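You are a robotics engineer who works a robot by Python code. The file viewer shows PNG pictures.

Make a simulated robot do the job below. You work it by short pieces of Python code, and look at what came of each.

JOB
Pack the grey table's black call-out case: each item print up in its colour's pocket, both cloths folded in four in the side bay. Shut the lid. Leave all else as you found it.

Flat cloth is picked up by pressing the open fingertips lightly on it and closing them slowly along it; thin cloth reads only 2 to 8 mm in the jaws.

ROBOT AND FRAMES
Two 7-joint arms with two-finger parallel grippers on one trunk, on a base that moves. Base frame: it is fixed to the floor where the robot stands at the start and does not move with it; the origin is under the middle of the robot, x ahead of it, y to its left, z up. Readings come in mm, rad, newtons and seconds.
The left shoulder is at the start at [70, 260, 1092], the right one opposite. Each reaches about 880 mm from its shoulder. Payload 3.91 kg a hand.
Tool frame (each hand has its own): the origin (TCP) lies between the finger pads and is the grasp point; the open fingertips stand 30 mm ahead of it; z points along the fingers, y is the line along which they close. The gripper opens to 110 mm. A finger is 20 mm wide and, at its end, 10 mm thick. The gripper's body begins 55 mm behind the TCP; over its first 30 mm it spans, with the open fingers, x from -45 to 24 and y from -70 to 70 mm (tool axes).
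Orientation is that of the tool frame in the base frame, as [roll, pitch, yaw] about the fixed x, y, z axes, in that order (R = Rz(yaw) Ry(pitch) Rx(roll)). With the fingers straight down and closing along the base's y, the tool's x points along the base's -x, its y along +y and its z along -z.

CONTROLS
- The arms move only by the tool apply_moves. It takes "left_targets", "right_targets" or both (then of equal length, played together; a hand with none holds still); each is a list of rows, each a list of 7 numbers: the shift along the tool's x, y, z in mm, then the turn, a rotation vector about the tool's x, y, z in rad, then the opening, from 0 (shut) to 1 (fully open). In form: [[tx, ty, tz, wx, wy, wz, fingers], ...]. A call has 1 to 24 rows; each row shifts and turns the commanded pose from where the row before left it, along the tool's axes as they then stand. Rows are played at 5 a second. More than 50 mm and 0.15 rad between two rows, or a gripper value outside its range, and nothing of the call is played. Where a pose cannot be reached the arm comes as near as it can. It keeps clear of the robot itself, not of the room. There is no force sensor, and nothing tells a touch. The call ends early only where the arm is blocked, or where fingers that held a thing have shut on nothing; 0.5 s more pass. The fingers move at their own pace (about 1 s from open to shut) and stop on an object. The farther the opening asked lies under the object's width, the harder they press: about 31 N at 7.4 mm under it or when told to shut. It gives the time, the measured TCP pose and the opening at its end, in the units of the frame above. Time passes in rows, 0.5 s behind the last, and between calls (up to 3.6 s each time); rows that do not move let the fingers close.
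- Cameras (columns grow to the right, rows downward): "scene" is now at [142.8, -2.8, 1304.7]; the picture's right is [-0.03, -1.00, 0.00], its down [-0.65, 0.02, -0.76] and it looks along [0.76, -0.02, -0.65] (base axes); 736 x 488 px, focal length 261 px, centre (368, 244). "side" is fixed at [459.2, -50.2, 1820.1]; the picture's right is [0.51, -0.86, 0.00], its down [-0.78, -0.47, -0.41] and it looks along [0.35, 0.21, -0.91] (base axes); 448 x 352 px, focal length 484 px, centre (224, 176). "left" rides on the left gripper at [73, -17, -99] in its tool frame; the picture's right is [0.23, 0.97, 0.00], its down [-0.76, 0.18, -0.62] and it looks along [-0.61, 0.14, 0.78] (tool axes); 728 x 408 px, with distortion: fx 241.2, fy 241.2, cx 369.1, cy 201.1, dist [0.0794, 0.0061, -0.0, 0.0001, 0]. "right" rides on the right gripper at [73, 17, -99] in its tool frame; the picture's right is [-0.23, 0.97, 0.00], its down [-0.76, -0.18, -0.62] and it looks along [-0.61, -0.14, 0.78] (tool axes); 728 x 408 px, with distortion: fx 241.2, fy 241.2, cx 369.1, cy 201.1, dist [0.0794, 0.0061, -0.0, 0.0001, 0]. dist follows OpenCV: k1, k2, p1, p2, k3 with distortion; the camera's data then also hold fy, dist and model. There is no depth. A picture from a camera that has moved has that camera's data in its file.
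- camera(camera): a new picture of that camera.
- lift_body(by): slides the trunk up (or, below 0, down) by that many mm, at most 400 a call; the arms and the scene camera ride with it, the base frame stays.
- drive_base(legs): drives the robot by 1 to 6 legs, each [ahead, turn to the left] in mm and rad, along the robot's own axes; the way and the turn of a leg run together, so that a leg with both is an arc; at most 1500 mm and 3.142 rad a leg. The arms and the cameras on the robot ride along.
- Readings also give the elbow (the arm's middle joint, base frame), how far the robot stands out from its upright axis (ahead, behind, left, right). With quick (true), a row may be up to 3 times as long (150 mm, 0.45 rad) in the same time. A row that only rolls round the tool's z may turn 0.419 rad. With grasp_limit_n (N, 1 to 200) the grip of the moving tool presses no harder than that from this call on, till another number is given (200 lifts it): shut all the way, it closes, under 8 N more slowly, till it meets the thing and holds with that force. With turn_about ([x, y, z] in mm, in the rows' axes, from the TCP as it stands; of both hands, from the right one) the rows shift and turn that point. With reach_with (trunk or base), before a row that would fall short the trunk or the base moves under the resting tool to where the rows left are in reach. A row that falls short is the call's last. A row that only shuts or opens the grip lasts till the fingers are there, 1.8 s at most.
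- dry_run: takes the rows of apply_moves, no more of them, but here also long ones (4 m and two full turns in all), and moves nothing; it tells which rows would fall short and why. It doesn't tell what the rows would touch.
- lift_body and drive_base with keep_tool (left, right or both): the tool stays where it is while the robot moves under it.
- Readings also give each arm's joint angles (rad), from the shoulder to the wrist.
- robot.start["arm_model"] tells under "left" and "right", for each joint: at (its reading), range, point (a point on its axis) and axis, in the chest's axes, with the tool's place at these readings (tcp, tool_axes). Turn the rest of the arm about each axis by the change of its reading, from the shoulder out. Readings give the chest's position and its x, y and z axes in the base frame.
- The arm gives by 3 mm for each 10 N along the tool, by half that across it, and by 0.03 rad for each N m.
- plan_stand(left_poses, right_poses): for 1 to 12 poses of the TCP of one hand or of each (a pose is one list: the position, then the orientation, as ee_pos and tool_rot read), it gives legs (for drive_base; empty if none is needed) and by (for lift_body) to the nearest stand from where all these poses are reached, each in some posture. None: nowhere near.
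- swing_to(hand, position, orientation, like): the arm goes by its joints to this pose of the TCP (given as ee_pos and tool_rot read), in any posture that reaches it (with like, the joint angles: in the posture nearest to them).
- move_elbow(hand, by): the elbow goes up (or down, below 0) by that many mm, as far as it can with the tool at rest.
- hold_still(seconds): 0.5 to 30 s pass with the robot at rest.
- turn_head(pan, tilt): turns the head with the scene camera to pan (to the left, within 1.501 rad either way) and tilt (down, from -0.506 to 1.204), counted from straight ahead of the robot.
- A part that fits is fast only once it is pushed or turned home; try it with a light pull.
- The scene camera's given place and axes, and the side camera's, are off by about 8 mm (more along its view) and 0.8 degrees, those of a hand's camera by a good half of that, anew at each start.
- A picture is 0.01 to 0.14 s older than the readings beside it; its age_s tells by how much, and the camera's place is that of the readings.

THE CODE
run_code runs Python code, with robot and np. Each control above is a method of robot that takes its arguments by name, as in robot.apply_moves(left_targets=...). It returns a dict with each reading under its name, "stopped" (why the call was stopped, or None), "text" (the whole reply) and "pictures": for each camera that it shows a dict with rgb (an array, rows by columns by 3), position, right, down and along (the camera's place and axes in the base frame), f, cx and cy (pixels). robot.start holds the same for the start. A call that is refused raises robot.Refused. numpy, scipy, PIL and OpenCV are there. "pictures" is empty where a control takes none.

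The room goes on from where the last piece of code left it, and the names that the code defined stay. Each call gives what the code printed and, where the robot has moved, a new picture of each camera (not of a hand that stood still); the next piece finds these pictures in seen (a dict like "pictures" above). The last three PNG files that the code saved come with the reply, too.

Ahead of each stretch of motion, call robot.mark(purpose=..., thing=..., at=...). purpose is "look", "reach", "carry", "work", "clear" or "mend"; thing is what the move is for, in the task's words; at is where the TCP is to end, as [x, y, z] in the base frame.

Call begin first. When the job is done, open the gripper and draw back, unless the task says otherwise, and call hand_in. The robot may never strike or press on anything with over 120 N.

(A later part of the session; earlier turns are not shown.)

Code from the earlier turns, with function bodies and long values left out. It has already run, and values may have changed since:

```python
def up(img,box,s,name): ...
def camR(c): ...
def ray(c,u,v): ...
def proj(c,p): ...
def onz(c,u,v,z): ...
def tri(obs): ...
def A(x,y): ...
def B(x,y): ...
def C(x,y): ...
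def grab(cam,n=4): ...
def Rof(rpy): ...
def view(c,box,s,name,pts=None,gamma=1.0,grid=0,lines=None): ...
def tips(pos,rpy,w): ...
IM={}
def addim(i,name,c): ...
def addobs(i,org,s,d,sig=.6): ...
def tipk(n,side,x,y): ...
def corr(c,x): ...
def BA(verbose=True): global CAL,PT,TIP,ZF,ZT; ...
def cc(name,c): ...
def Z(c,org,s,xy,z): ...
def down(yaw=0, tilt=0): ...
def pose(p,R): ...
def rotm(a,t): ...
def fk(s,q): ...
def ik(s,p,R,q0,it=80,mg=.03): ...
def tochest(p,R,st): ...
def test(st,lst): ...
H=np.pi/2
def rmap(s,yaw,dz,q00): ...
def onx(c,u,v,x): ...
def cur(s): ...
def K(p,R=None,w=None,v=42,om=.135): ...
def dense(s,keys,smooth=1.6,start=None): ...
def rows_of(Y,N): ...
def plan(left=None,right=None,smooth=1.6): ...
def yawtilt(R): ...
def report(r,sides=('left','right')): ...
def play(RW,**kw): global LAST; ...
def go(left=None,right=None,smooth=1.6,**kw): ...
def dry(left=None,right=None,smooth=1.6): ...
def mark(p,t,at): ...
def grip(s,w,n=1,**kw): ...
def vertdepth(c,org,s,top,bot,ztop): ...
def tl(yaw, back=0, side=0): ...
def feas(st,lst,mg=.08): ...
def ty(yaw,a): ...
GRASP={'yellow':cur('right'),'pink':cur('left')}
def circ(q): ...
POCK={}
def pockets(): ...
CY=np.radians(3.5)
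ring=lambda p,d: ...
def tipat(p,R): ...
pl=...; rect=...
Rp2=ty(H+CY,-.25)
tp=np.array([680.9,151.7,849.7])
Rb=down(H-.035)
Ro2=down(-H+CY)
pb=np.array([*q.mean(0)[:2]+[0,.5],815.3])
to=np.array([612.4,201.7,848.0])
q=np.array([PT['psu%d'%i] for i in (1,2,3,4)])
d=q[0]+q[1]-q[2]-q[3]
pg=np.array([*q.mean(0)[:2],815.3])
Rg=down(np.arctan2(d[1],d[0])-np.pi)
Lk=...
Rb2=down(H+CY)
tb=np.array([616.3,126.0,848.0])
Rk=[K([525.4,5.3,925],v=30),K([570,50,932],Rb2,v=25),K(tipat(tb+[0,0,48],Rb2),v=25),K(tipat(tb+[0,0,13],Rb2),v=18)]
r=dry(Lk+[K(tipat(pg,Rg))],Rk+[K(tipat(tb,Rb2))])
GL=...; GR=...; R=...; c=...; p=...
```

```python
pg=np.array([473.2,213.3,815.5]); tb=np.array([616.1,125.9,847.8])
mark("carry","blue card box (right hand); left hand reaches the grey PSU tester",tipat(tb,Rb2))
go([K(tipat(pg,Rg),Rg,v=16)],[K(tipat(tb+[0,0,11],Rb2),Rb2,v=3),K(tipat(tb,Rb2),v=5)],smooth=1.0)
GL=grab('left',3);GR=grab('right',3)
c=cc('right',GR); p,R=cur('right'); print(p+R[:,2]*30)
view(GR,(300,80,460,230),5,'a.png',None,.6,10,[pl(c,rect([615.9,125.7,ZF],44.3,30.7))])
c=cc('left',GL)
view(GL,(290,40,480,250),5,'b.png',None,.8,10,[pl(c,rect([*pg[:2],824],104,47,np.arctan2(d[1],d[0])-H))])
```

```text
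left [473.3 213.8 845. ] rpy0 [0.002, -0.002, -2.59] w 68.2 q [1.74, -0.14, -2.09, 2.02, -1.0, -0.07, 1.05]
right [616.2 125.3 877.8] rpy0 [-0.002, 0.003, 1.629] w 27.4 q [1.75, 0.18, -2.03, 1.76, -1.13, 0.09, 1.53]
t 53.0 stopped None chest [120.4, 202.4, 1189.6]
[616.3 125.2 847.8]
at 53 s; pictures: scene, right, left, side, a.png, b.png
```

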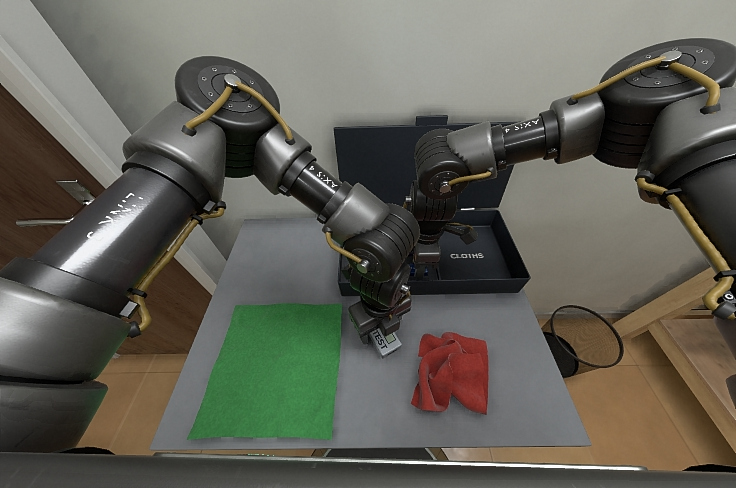

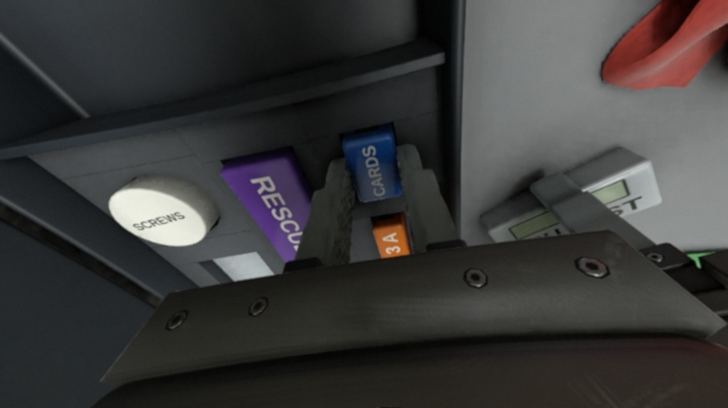

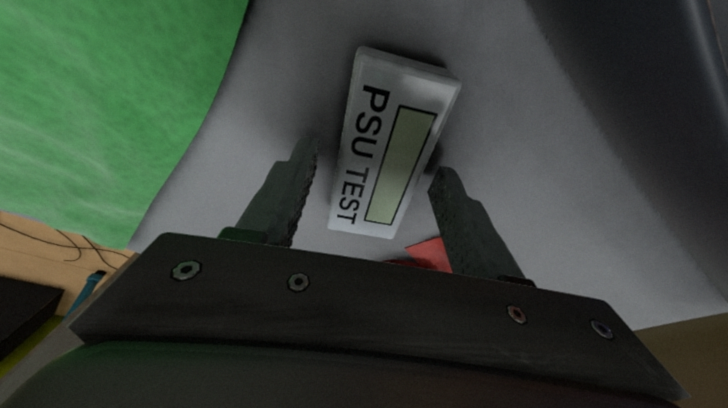

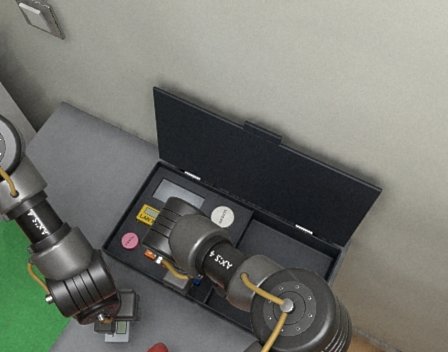

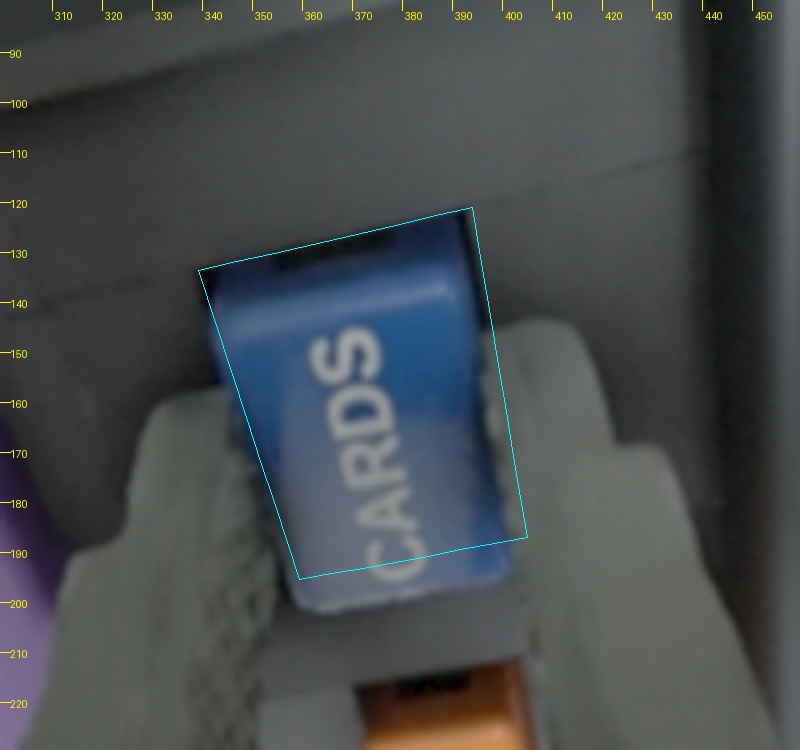

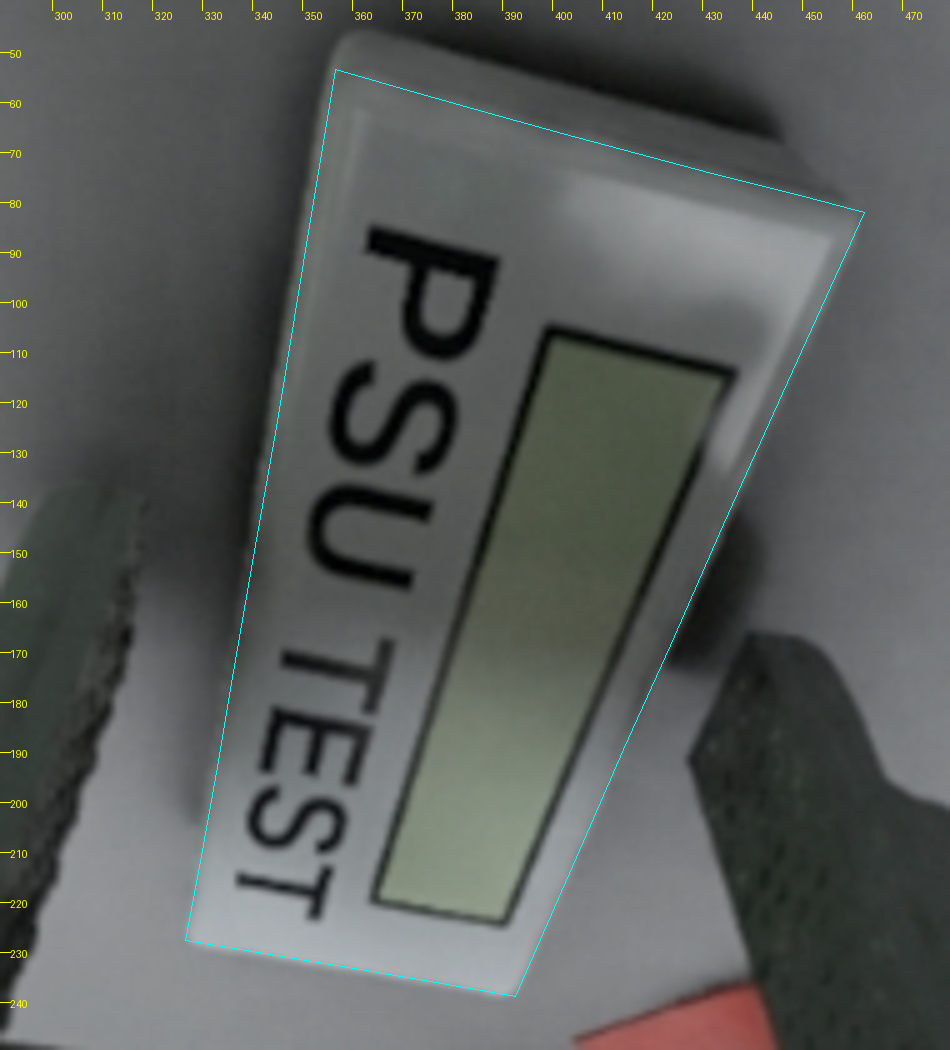

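```python
mark("clear","blue card box (right hand); left hand grips the grey PSU tester",[616,125,925])
play({'left':[[0,0,0,0,0,0,34/110]],'right':[[0,0,0,0,0,0,36/110]]},grasp_limit_n=16)
GRASP['psu']=cur('left'); HL=grab('left',3)
Rg2=tl(-H+CY,np.radians(7)); tg=np.array([744.8,245.8,850.9]); print(Rg2[:,2])
Lk=[K([478,220,925],v=26),K([600,265,938],down(-1.9),v=36),K(tipat(tg+[-15,0,55],Rg2),Rg2,v=36),K(tipat(tg+[0,0,35],Rg2),v=20),K(tipat(tg+[0,0,13],Rg2),v=14)]
Rk=[K([616,125,925],v=30),K([520,10,960],v=45),K([450,-10,975],down(H),v=30)]
r=dry(Lk+[K(tipat(tg,Rg2))],Rk)
if 'every row' in r['text']:
    mark("carry","grey PSU tester",tipat(tg,Rg2))
    go(Lk,Rk,smooth=1.3)
    GL=grab('left');GR=grab('right'); addim('left10','left',GL); addim('right10','right',GR)
    c=cc('left',GL); p,R=cur('left'); tip=p+R[:,2]*30; print(tip)
    def trect(p,R,z,L,W,off=(0,0)): return p+(np.array([[-L,-W,0],[-L,W,0],[L,W,0],[L,-W,0],[-L,-W,0]])/2+[*off,z])@R.T
    view(GL,(290,20,480,250),5,'a.png',None,.6,10,[pl(c,rect(POCK['grey'],107.8,50.4)),pl(c,trect(p,R,42,104,47)),pl(c,trect(p,R,21,104,47))])
```

```text
left [473.5 213.3 845.8] rpy0 [-0.002, 0.0, -2.591] w 47.5 q [1.74, -0.15, -2.09, 2.02, -1.01, -0.06, 1.05]
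right [615.8 125.3 877.9] rpy0 [-0.004, 0.003, 1.629] w 36.4 q [1.75, 0.18, -2.03, 1.76, -1.13, 0.09, 1.54]
t 54.3 stopped None chest [120.3, 202.3, 1189.6]
[ 0.1  0.  -1. ]
dry 17 right hand would fall short: row 14, 15, 16 (row 14: joint 4 at its end (1 is at the shoulder); short by 4.0 mm and 0.0 rad; the last pose is in reach with the trunk moved by 100.0 mm; with reach_with the robot looks for a place from which the rows are in reach)
at 54 s; pictures: scene, right, left, side
```

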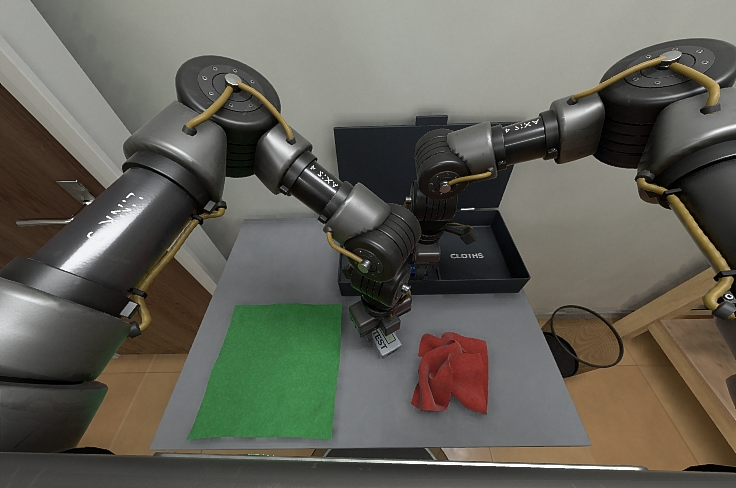

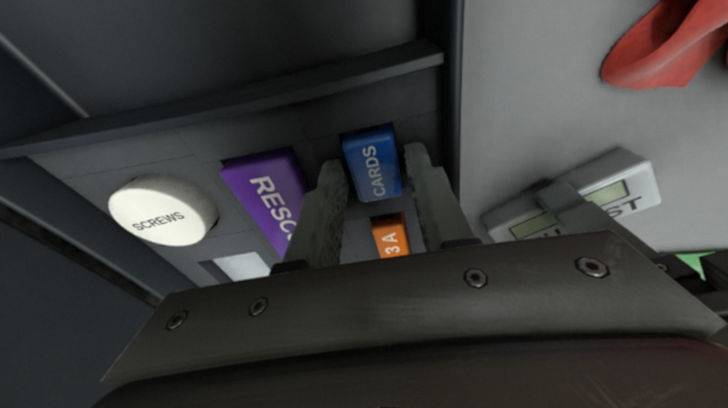

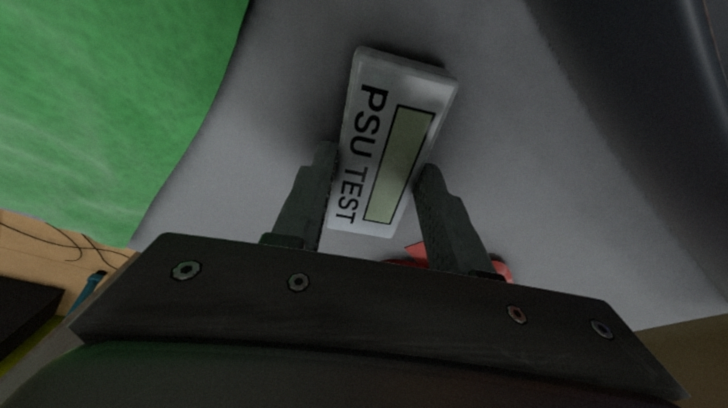

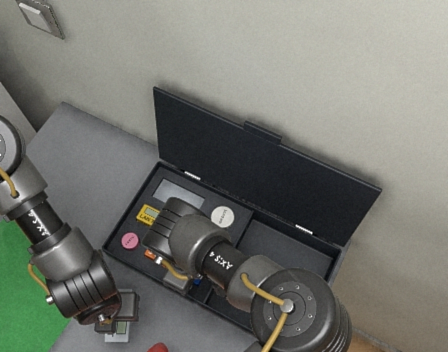

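```python
tg=np.array([744.8,245.8,851.5])
Lk=[K([478,220,925],v=26),K([600,265,938],down(-1.9),v=36),K(tipat(tg+[-15,0,55],Rg2),Rg2,v=36),K(tipat(tg+[0,0,35],Rg2),v=20),K(tipat(tg+[0,0,13],Rg2),v=14)]
Rk=[K([616,125,925],v=30),K([520,10,950],down(H),v=45),K([505,0,950],v=4)]
r=dry(Lk+[K(tipat(tg,Rg2))],Rk)
def trect(p,R,z,L,W,off=(0,0)): return p+(np.array([[-L,-W,0],[-L,W,0],[L,W,0],[L,-W,0],[-L,-W,0]])/2+[*off,z])@R.T
if 'every row' in r['text']:
    mark("carry","grey PSU tester",tipat(tg,Rg2))
    go(Lk,Rk,smooth=1.3)
    GL=grab('left');GR=grab('right'); addim('left10','left',GL); addim('right10','right',GR)
    c=cc('left',GL); p,R=cur('left'); tip=p+R[:,2]*30; print(tip)
    view(GL,(290,20,480,250),5,'a.png',None,.6,10,[pl(c,rect(POCK['grey'],107.8,50.4)),pl(c,trect(p,R,42.8,104,47)),pl(c,trect(p,R,21.8,104,47))])
```

```text
dry 17 every row is in reach
left [741.  246.4 894.1] rpy0 [0.123, 0.002, -1.51] w 47.5 q [1.76, -0.11, -2.17, 1.13, -1.04, 0.3, 1.34]
right [506.2  -0.5 950.8] rpy0 [0.006, -0.002, 1.571] w 36.4 q [1.93, 0.56, -1.97, 2.4, -1.21, 0.07, 1.82]
t 58.2 stopped None chest [120.5, 202.3, 1190.2]
[744.7 246.7 864.3]
at 58 s; pictures: scene, right, left, side, a.png
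```

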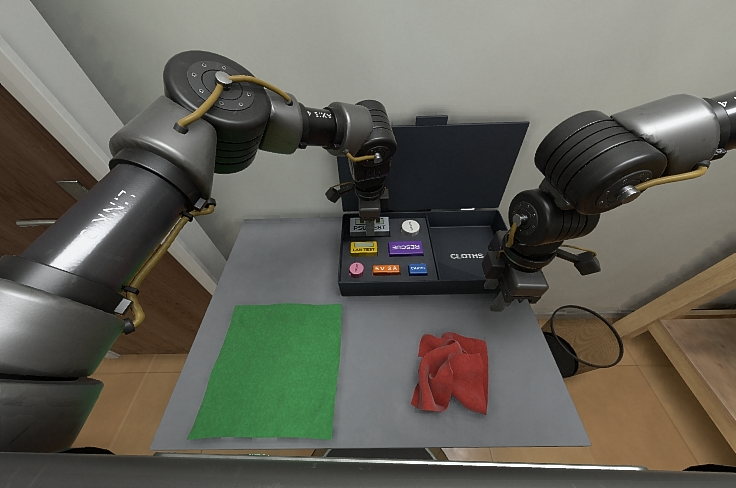

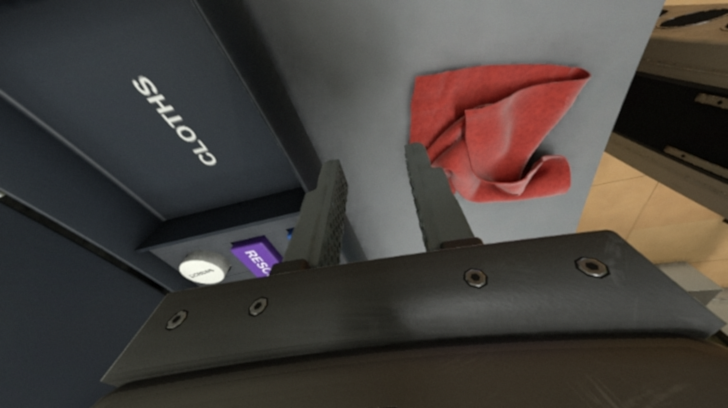

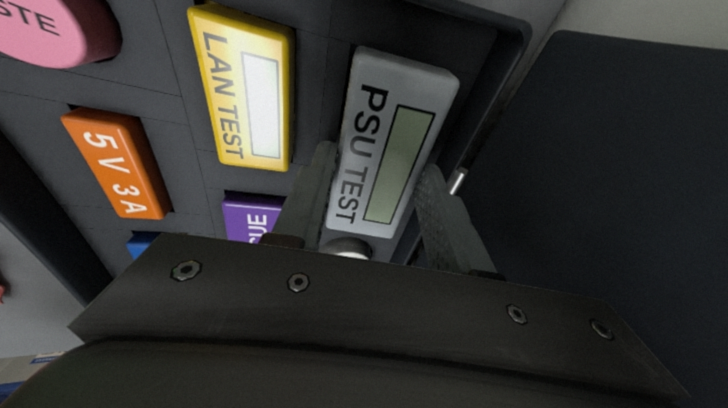

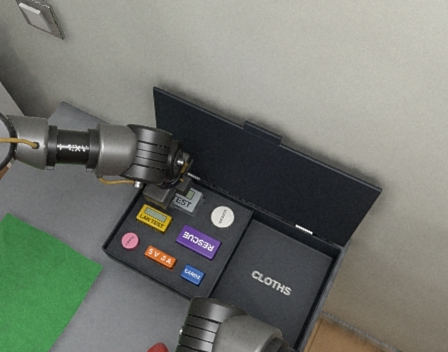

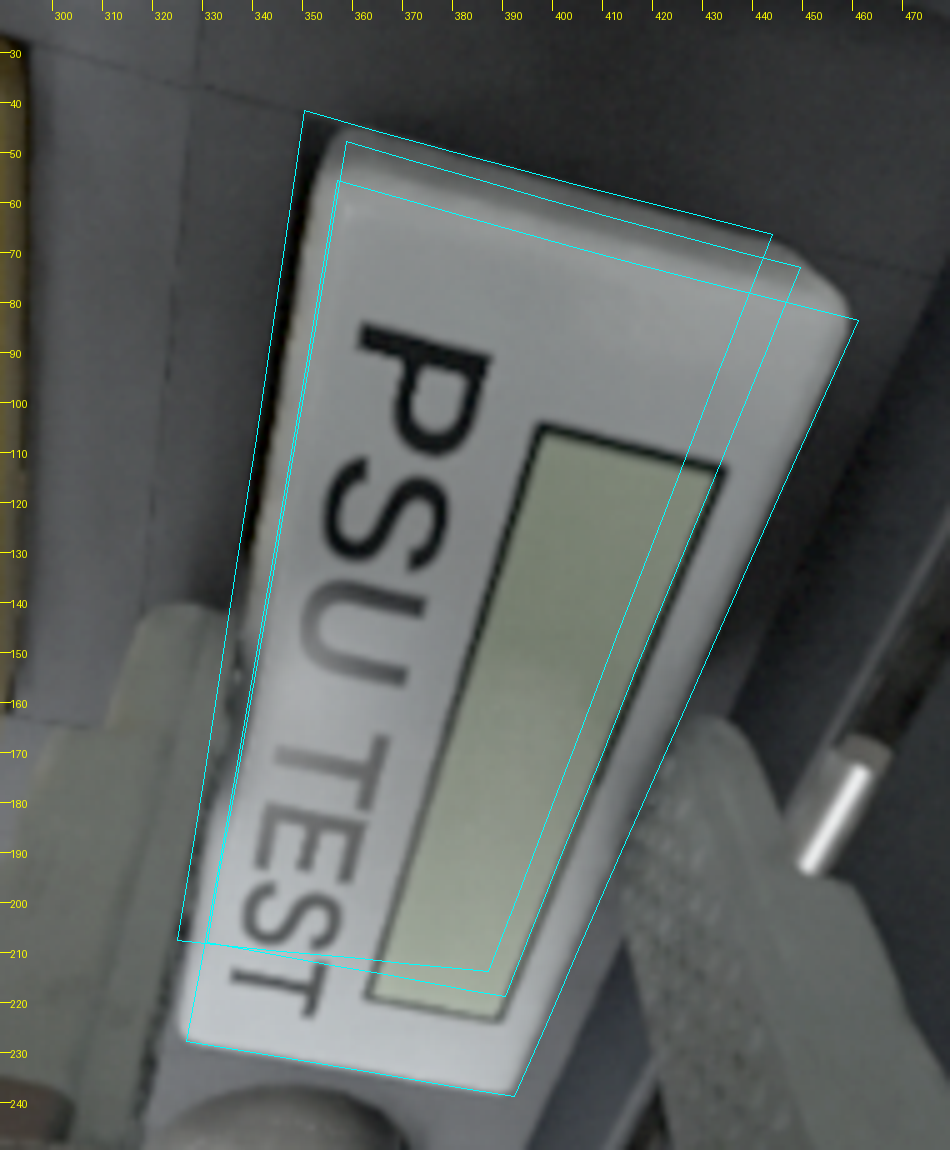

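```python
tg=np.array([744.7,245.2,851.5])
go([K(tipat(tg+[0,0,11],Rg2),Rg2,v=2.5),K(tipat(tg,Rg2),v=4)],smooth=1.0)
GL=grab('left',3)
c=cc('left',GL); p,R=cur('left'); print(p+R[:,2]*30)
view(GL,(290,20,480,250),5,'a.png',None,.6,10,[pl(c,rect(POCK['grey'],107.8,50.4))])
```

```text
left [741.1 244.8 881.7] rpy0 [0.123, 0.002, -1.508] w 47.5 q [1.73, -0.12, -2.18, 1.11, -1.03, 0.3, 1.33]
t 59.4 stopped None chest [120.5, 202.3, 1190.3]
[744.8 245.1 851.9]
at 59 s; pictures: scene, left, side, a.png
```

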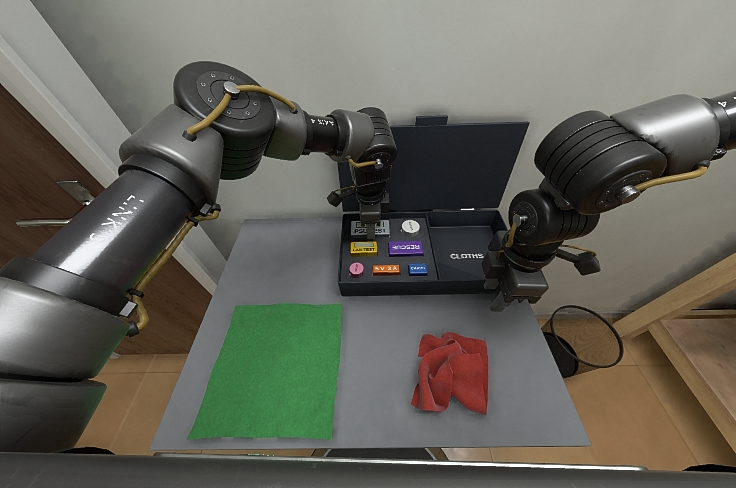

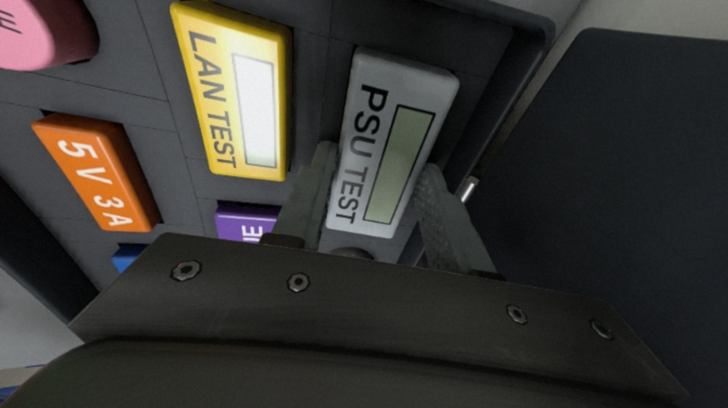

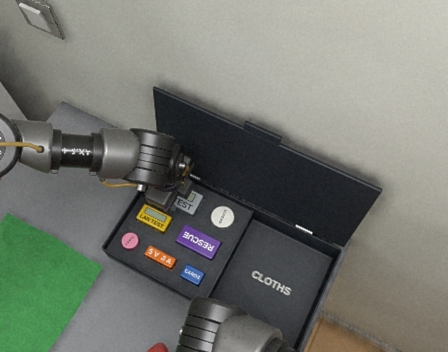

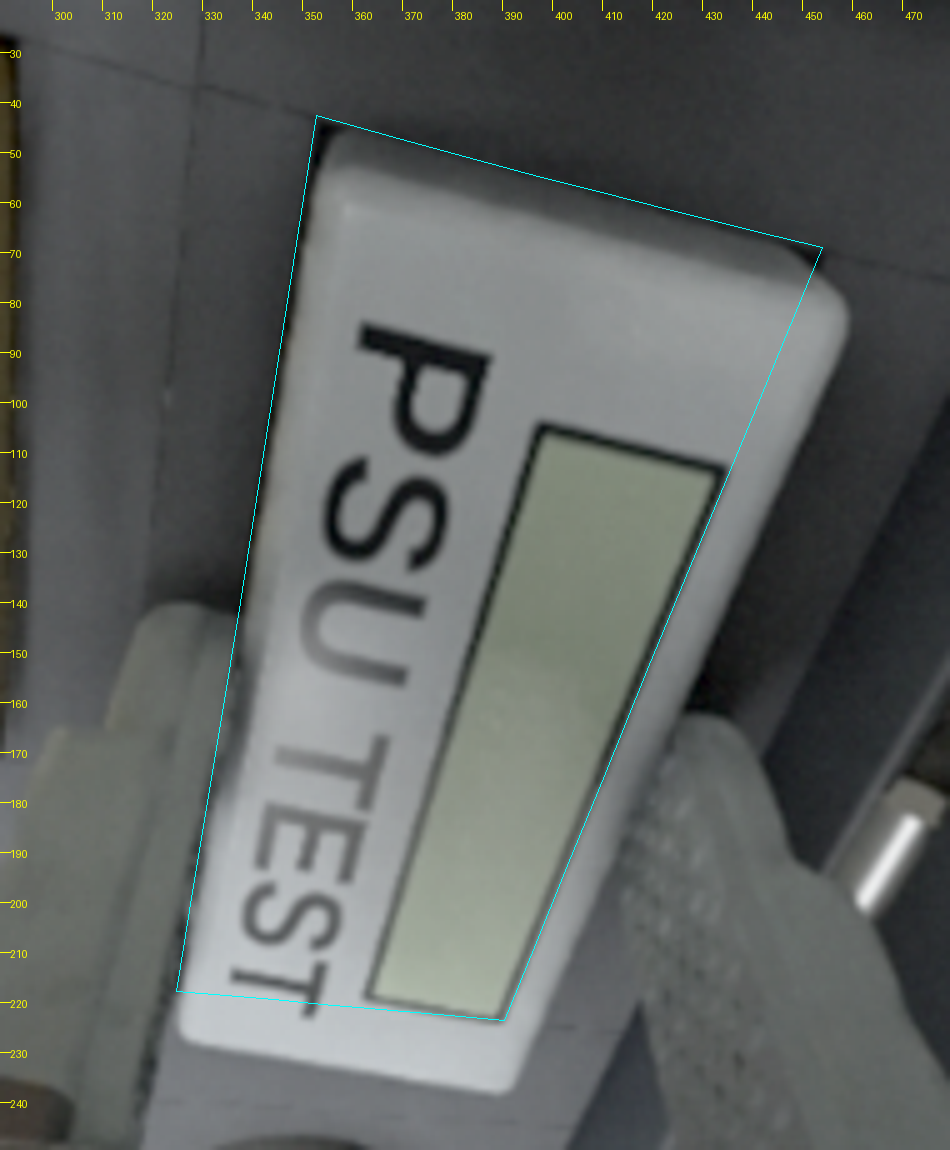

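```python
mark("clear","grey PSU tester",[660,265,960])
grip('left',55)
go(left=[K(tipat(tg+[-3,0,40],Rg2),v=22),K([660,265,960],down(-H-.3),40,v=40)],smooth=1.3)
GS=grab('scene'); GD=grab('side'); GL=grab('left')
view(GD,(90,145,360,352),4,'a.png',None,.6)
view(GS,(170,290,510,455),4,'b.png',None,.8,10)
l9=cc('left',IM['left9'][1]); print('cable',[onz(l9,u,v,0) for u,v in [(0,198),(85,252),(76,210),(0,160),(105,268),(30,270)]])
```

```text
left [741.4 244.7 881.5] rpy0 [0.123, 0.002, -1.508] w 54.5 q [1.73, -0.12, -2.18, 1.11, -1.03, 0.3, 1.33]
t 60.0 stopped None chest [120.3, 202.3, 1190.3]
left [659.5 265.8 960.2] rpy0 [0.007, -0.005, -1.868] w 39.8 q [1.93, 0.04, -2.08, 1.55, -1.08, 0.37, 1.18]
t 61.7 stopped None chest [120.6, 202.3, 1192.1]
cable [array([-1229.2,   911. ,     0. ]), array([-1464.5,   592.4,     0. ]), array([-1116.1,   693.3,     0. ]), array([-968.5,  931.7,    0. ]), array([-1570.7,   481.6,     0. ]), array([-1827. ,   747.4,     0. ])]
at 62 s; pictures: scene, left, side, a.png, b.png
```

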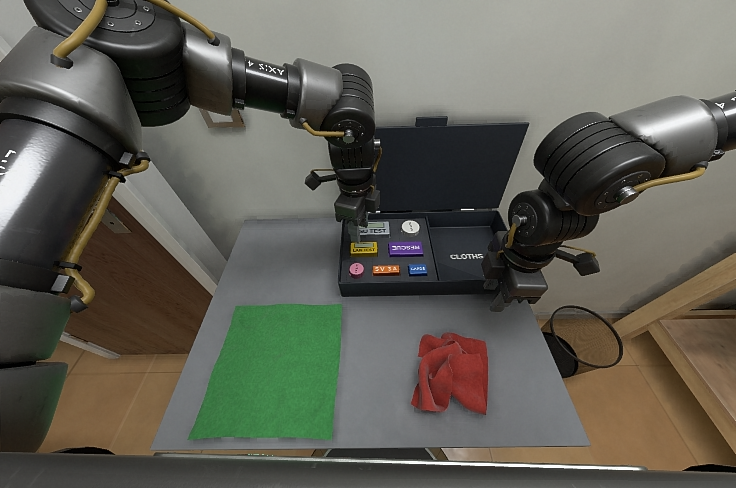

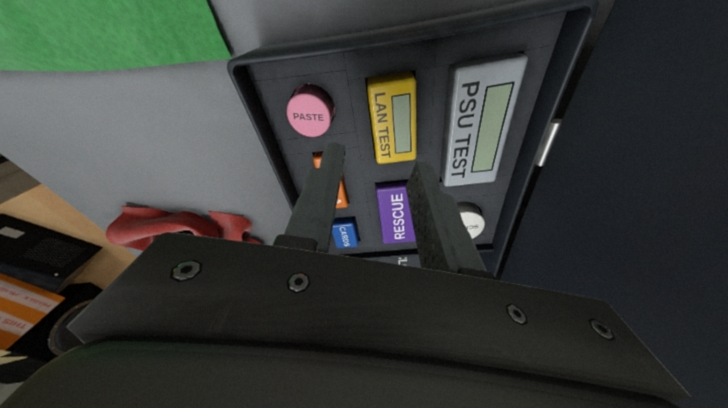

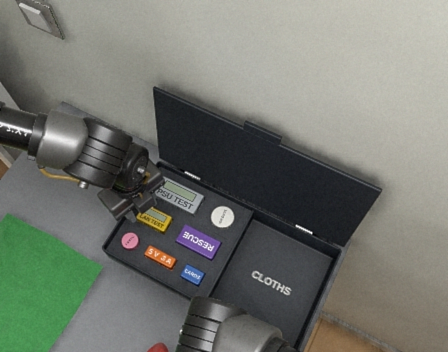

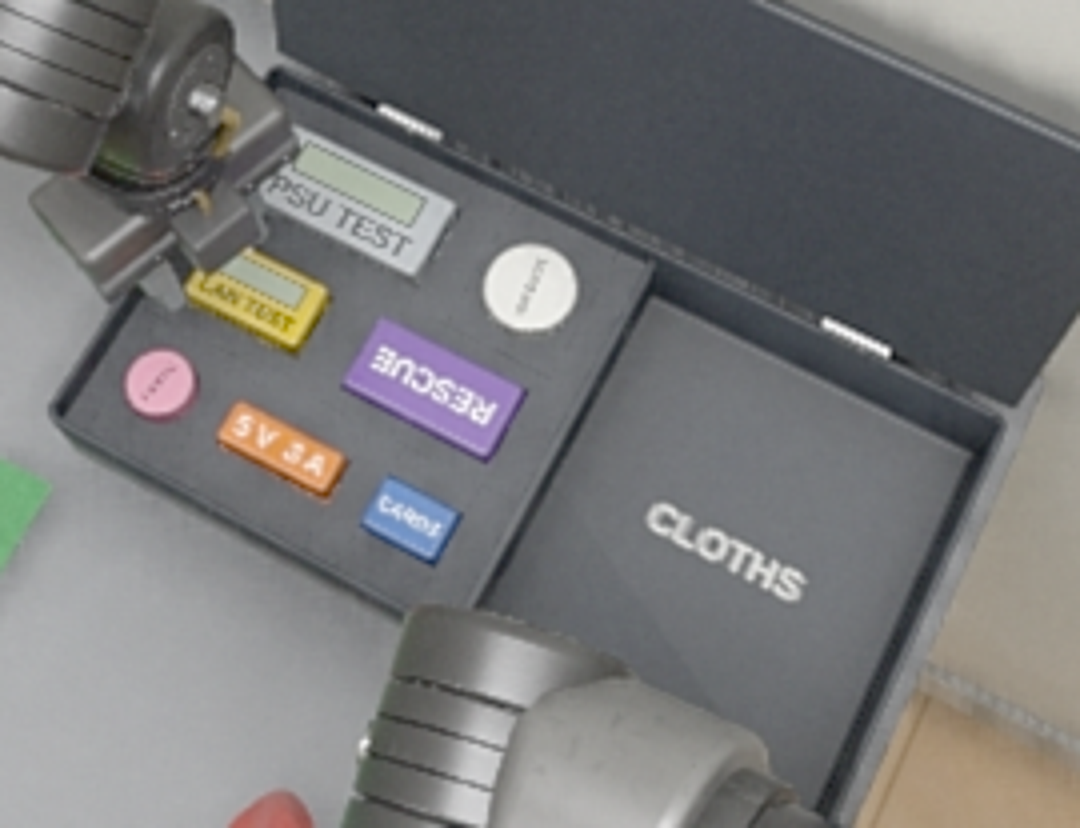

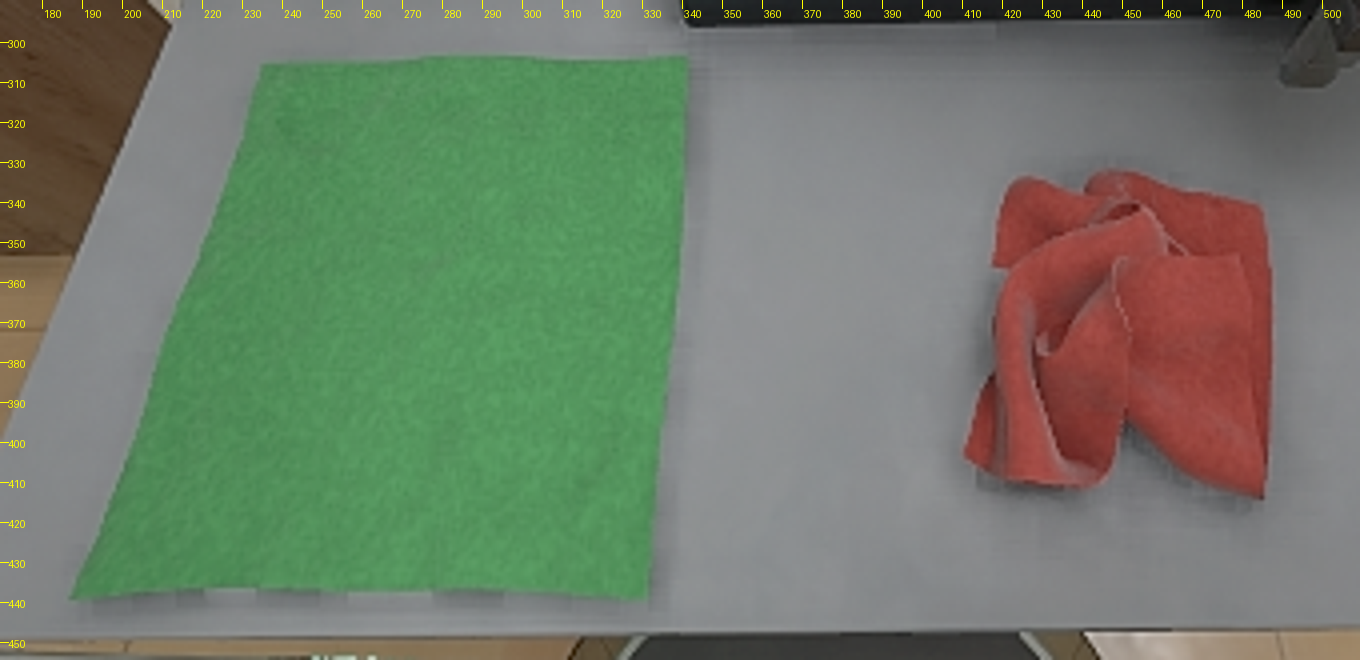

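```python
c=cc('left',GL)
view(GL,(270,40,540,260),5,'a.png',None,.7,10,[pl(c,rect([744.3,245.5,857],104,47)),pl(c,rect([674.3,260.3,858.5],67,35.5)),pl(c,rect([680.5,152.4,855.5],85,41.5))])
cs=cc('scene',GS)
gc={n:Z(cs,(170,290),4,x,808) for n,x in dict(FL=(262,64),FR=(688,56),NR=(647,600),NL=(70,600)).items()}; print(gc)
print([np.linalg.norm(gc[a]-gc[b]).round() for a,b in (('FL','FR'),('FR','NR'),('NR','NL'),('NL','FL'))])
yg=.045
gl=[('NL','left',[292,530,832],down(-H+yg)),('NR','right',[303,316,832],down(H+yg)),('ML','left',[395,535,905],down(-H+yg)),('MR','right',[405,320,905],down(H+yg)),('FL','left',[520,540,845],down(-H+yg)),('FR','right',[530,326,845],down(H+yg)),
('mid','right',[467,433,832],down(np.pi+yg)),('midup','right',[467,433,1030],down(np.pi+yg)),('end','left',[460,535,832],down(-np.pi+yg)),('end2','left',[470,340,850],down(-np.pi+yg))]
for st in [(8,177,.4,1192),(8,177,.4,1260),(8,177,.33,1192),(8,177,.46,1192),(-20,177,.4,1192)]: print(st,feas(st,gl))
```

```text
{'FL': array([525.6, 565.8, 808. ]), 'FR': array([540.6, 307.3, 808. ]), 'NR': array([278.3, 294.8, 808. ]), 'NL': array([265.3, 553.3, 808. ])}
[np.float64(259.0), np.float64(263.0), np.float64(259.0), np.float64(261.0)]
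(8, 177, 0.4, 1192) []
(8, 177, 0.4, 1260) []
(8, 177, 0.33, 1192) []
(8, 177, 0.46, 1192) []
(-20, 177, 0.4, 1192) []
at 62 s; pictures: a.png
```

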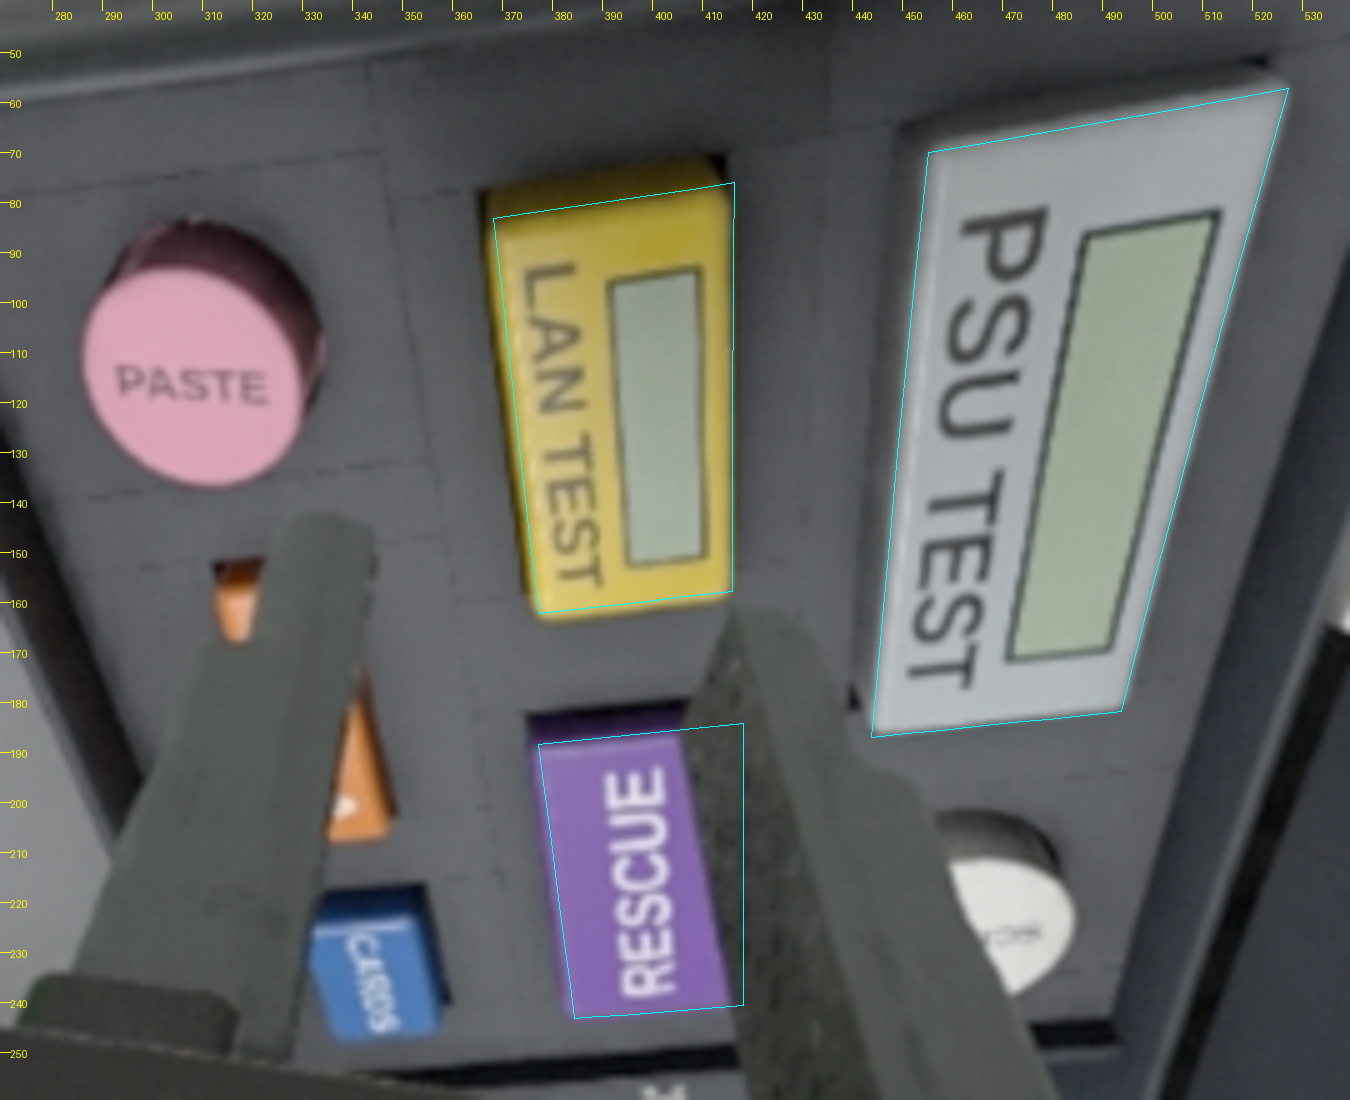

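```python
mark("reach","green cloth",[303,316,870])
r=robot.drive_base(legs=[[-115,0.35]]); LAST=r; report(r)
yg=.051; ex=np.array([np.cos(yg),np.sin(yg),0]); ey=np.array([-np.sin(yg),np.cos(yg),0]); ez=np.array([0,0,1.])
RL=down(-H+yg); RR=down(H+yg)
gL=gc['NL']+ex*27-ey*21; gR=gc['NR']+ex*27+ey*21; gL[2]=gR[2]=832
Lk=[K(gL+ez*85,RL,40,v=40),K(gL+ez*40,v=20)]; Rk=[K(gR+ez*85,RR,40,v=40),K(gR+ez*40,v=20)]
ext=lambda g:[K(g),K(g+ex*20),K(g+ex*105+ez*70),K(g+ex*190+ez*12),K(g+ex*235+ez*14)]
r=dry(Lk+ext(gL),Rk+ext(gR))
if 'every row' in r['text']:
    go(Lk,Rk,smooth=1.3)
    GL=grab('left');GR=grab('right')
    def fing(p,R,w,z): 
        o=[]
        for s in (-1,1):
            q=p+np.array([[-10,s*w/2,0],[10,s*w/2,0],[10,s*(w/2+10),0],[-10,s*(w/2+10),0],[-10,s*w/2,0]])@R.T; q[:,2]=z; o.append(q)
        return o
    for s,G,g,R,n in (('left',GL,gL,RL,'a.png'),('right',GR,gR,RR,'b.png')):
        c=cc(s,G); view(G,(230,40,530,260),4,n,proj(c,list(gc.values())),.8,10,[pl(c,q) for q in fing(g,R,40,808)])
```

```text
left [494.5 420.4 959.2] rpy0 [0.006, -0.005, -1.524] w 39.8 q [1.93, 0.04, -2.08, 1.54, -1.08, 0.37, 1.18]
right [439.2 118.1 950.2] rpy0 [0.007, -0.002, 1.918] w 36.4 q [1.93, 0.55, -1.97, 2.4, -1.21, 0.06, 1.82]
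t 63.8 stopped None chest [8.4, 179.4, 1192.0]
dry 18 every row is in reach
left [292.1 533.9 871.9] rpy0 [-0.002, -0.002, -1.524] w 39.8 q [1.82, 0.52, -2.2, 2.27, -1.04, -0.14, 1.31]
right [303.2 317.  872.1] rpy0 [-0.0, 0.003, 1.624] w 39.4 q [1.72, -0.18, -1.94, 2.06, -1.16, -0.05, 2.53]
t 66.3 stopped None chest [7.3, 179.8, 1192.7]
at 66 s; pictures: scene, right, left, side, a.png, b.png
```

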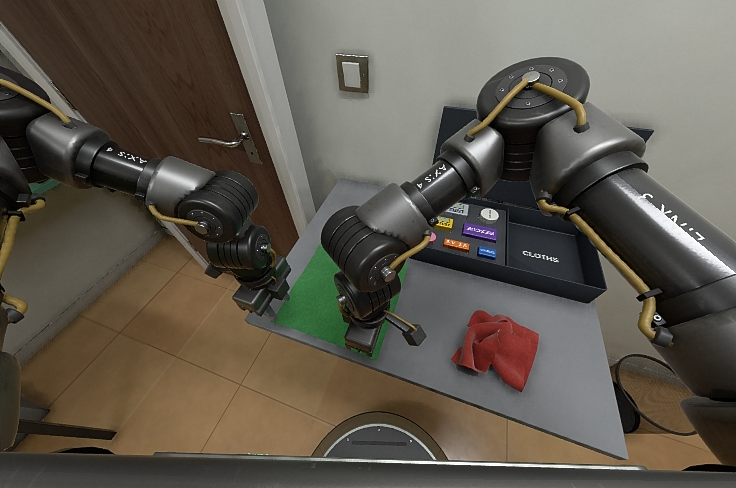

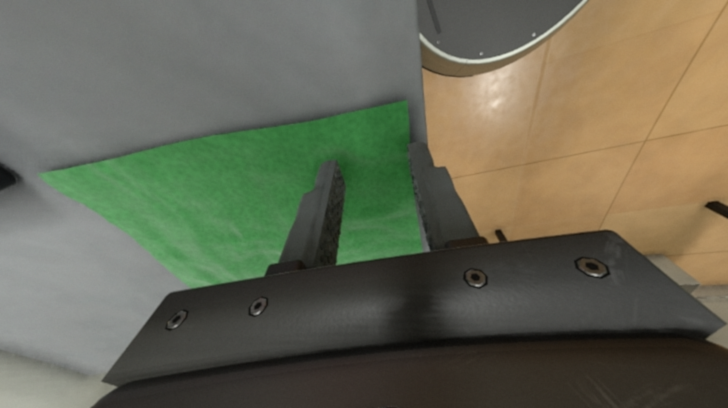

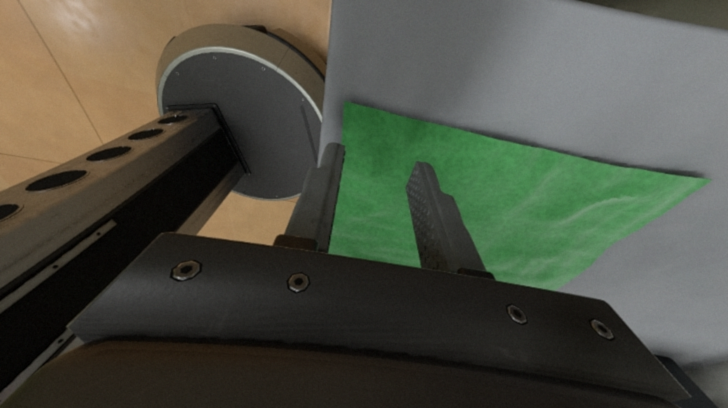

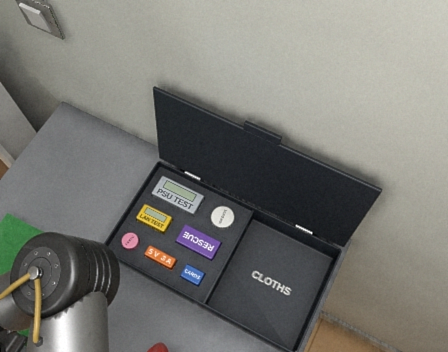

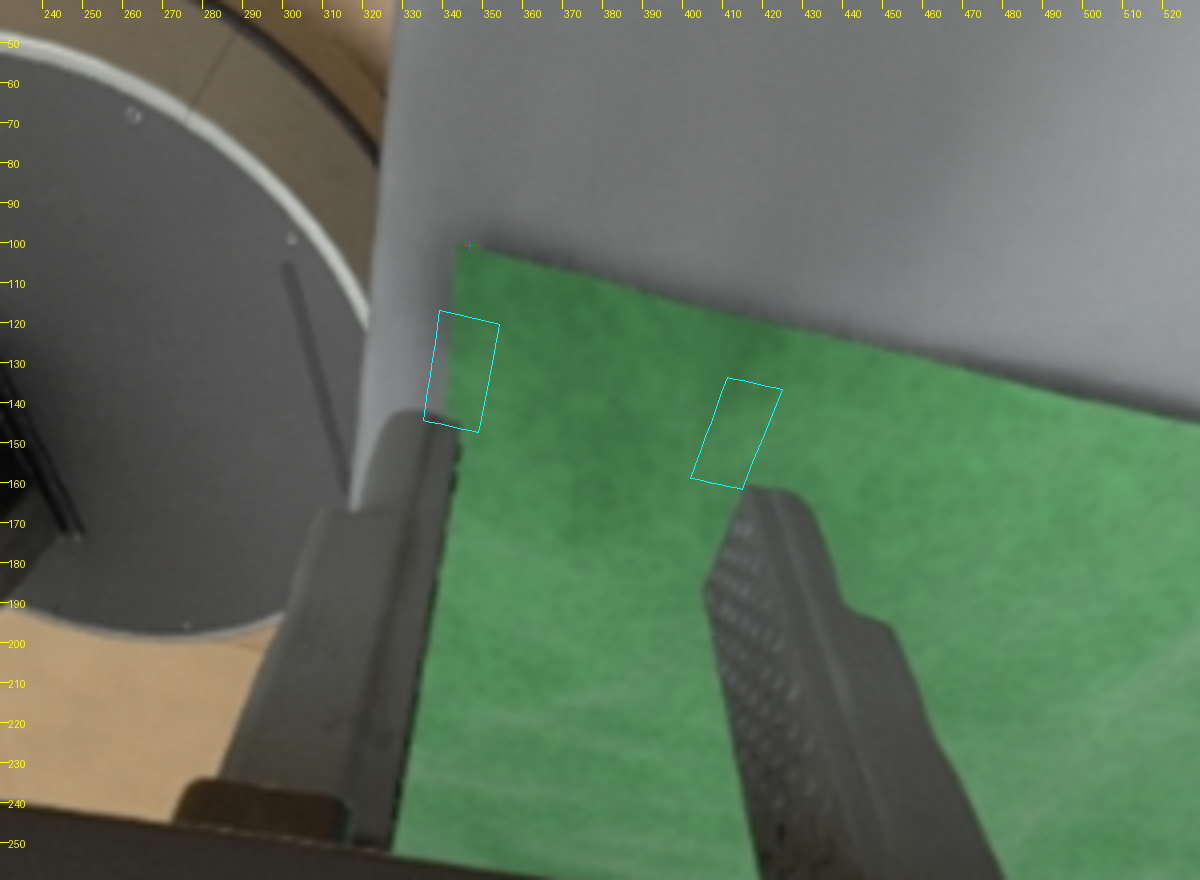

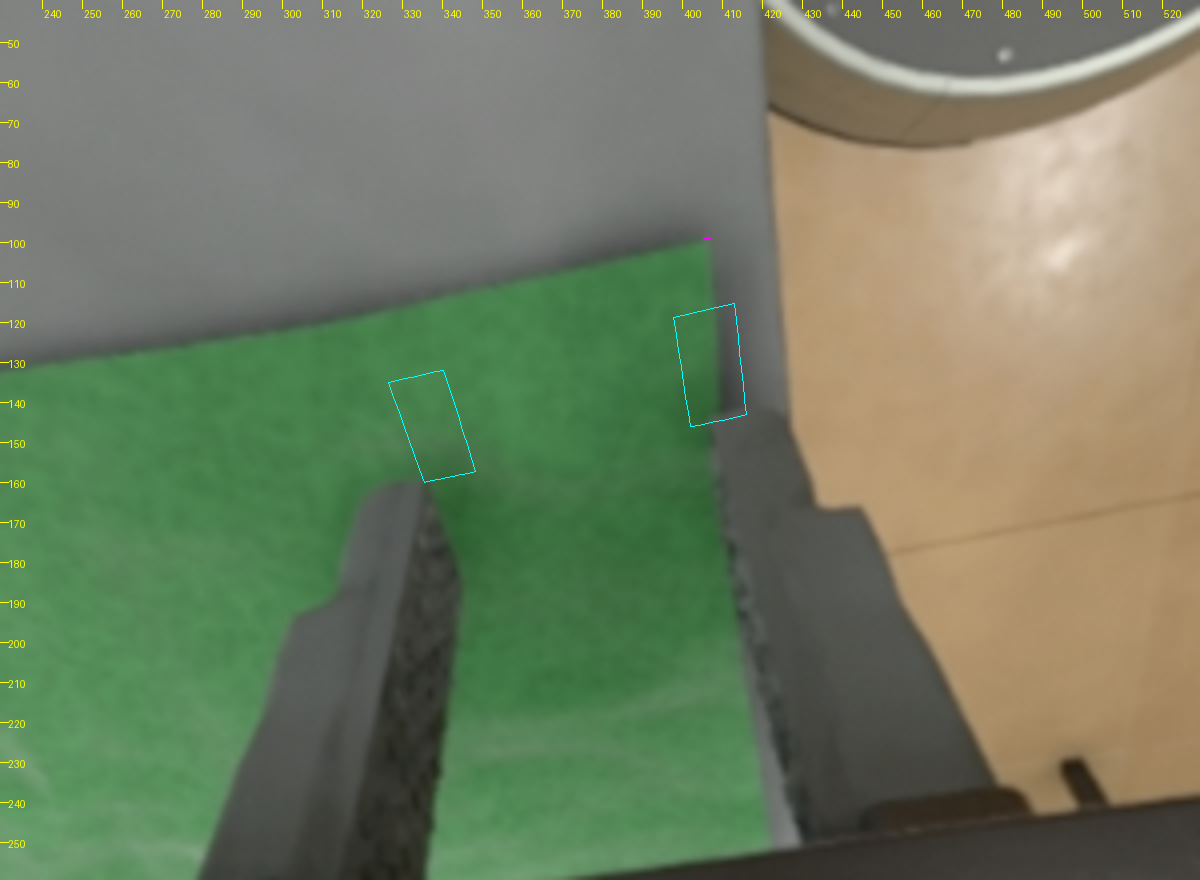

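```python
mark("reach","green cloth's near corners",gR)
go([K(gL+ez*12,RL,v=18),K(gL,v=7)],[K(gR+ez*12,RR,v=18),K(gR,v=7)],smooth=1.0)
GL=grab('left',3);GR=grab('right',3)
view(GL,(280,90,480,250),5,'a.png',None,.8); view(GR,(270,90,470,250),5,'b.png',None,.8)
```

```text
left [293.2 534.2 832.1] rpy0 [-0.0, -0.002, -1.514] w 39.8 q [1.69, 0.53, -2.17, 2.2, -1.07, -0.22, 1.27]
right [304.4 318.3 831.8] rpy0 [-0.0, 0.003, 1.624] w 39.2 q [1.63, -0.2, -2.01, 2.0, -1.14, -0.12, 2.48]
t 67.7 stopped None chest [7.2, 180.1, 1190.5]
at 68 s; pictures: scene, right, left, side, a.png, b.png
```

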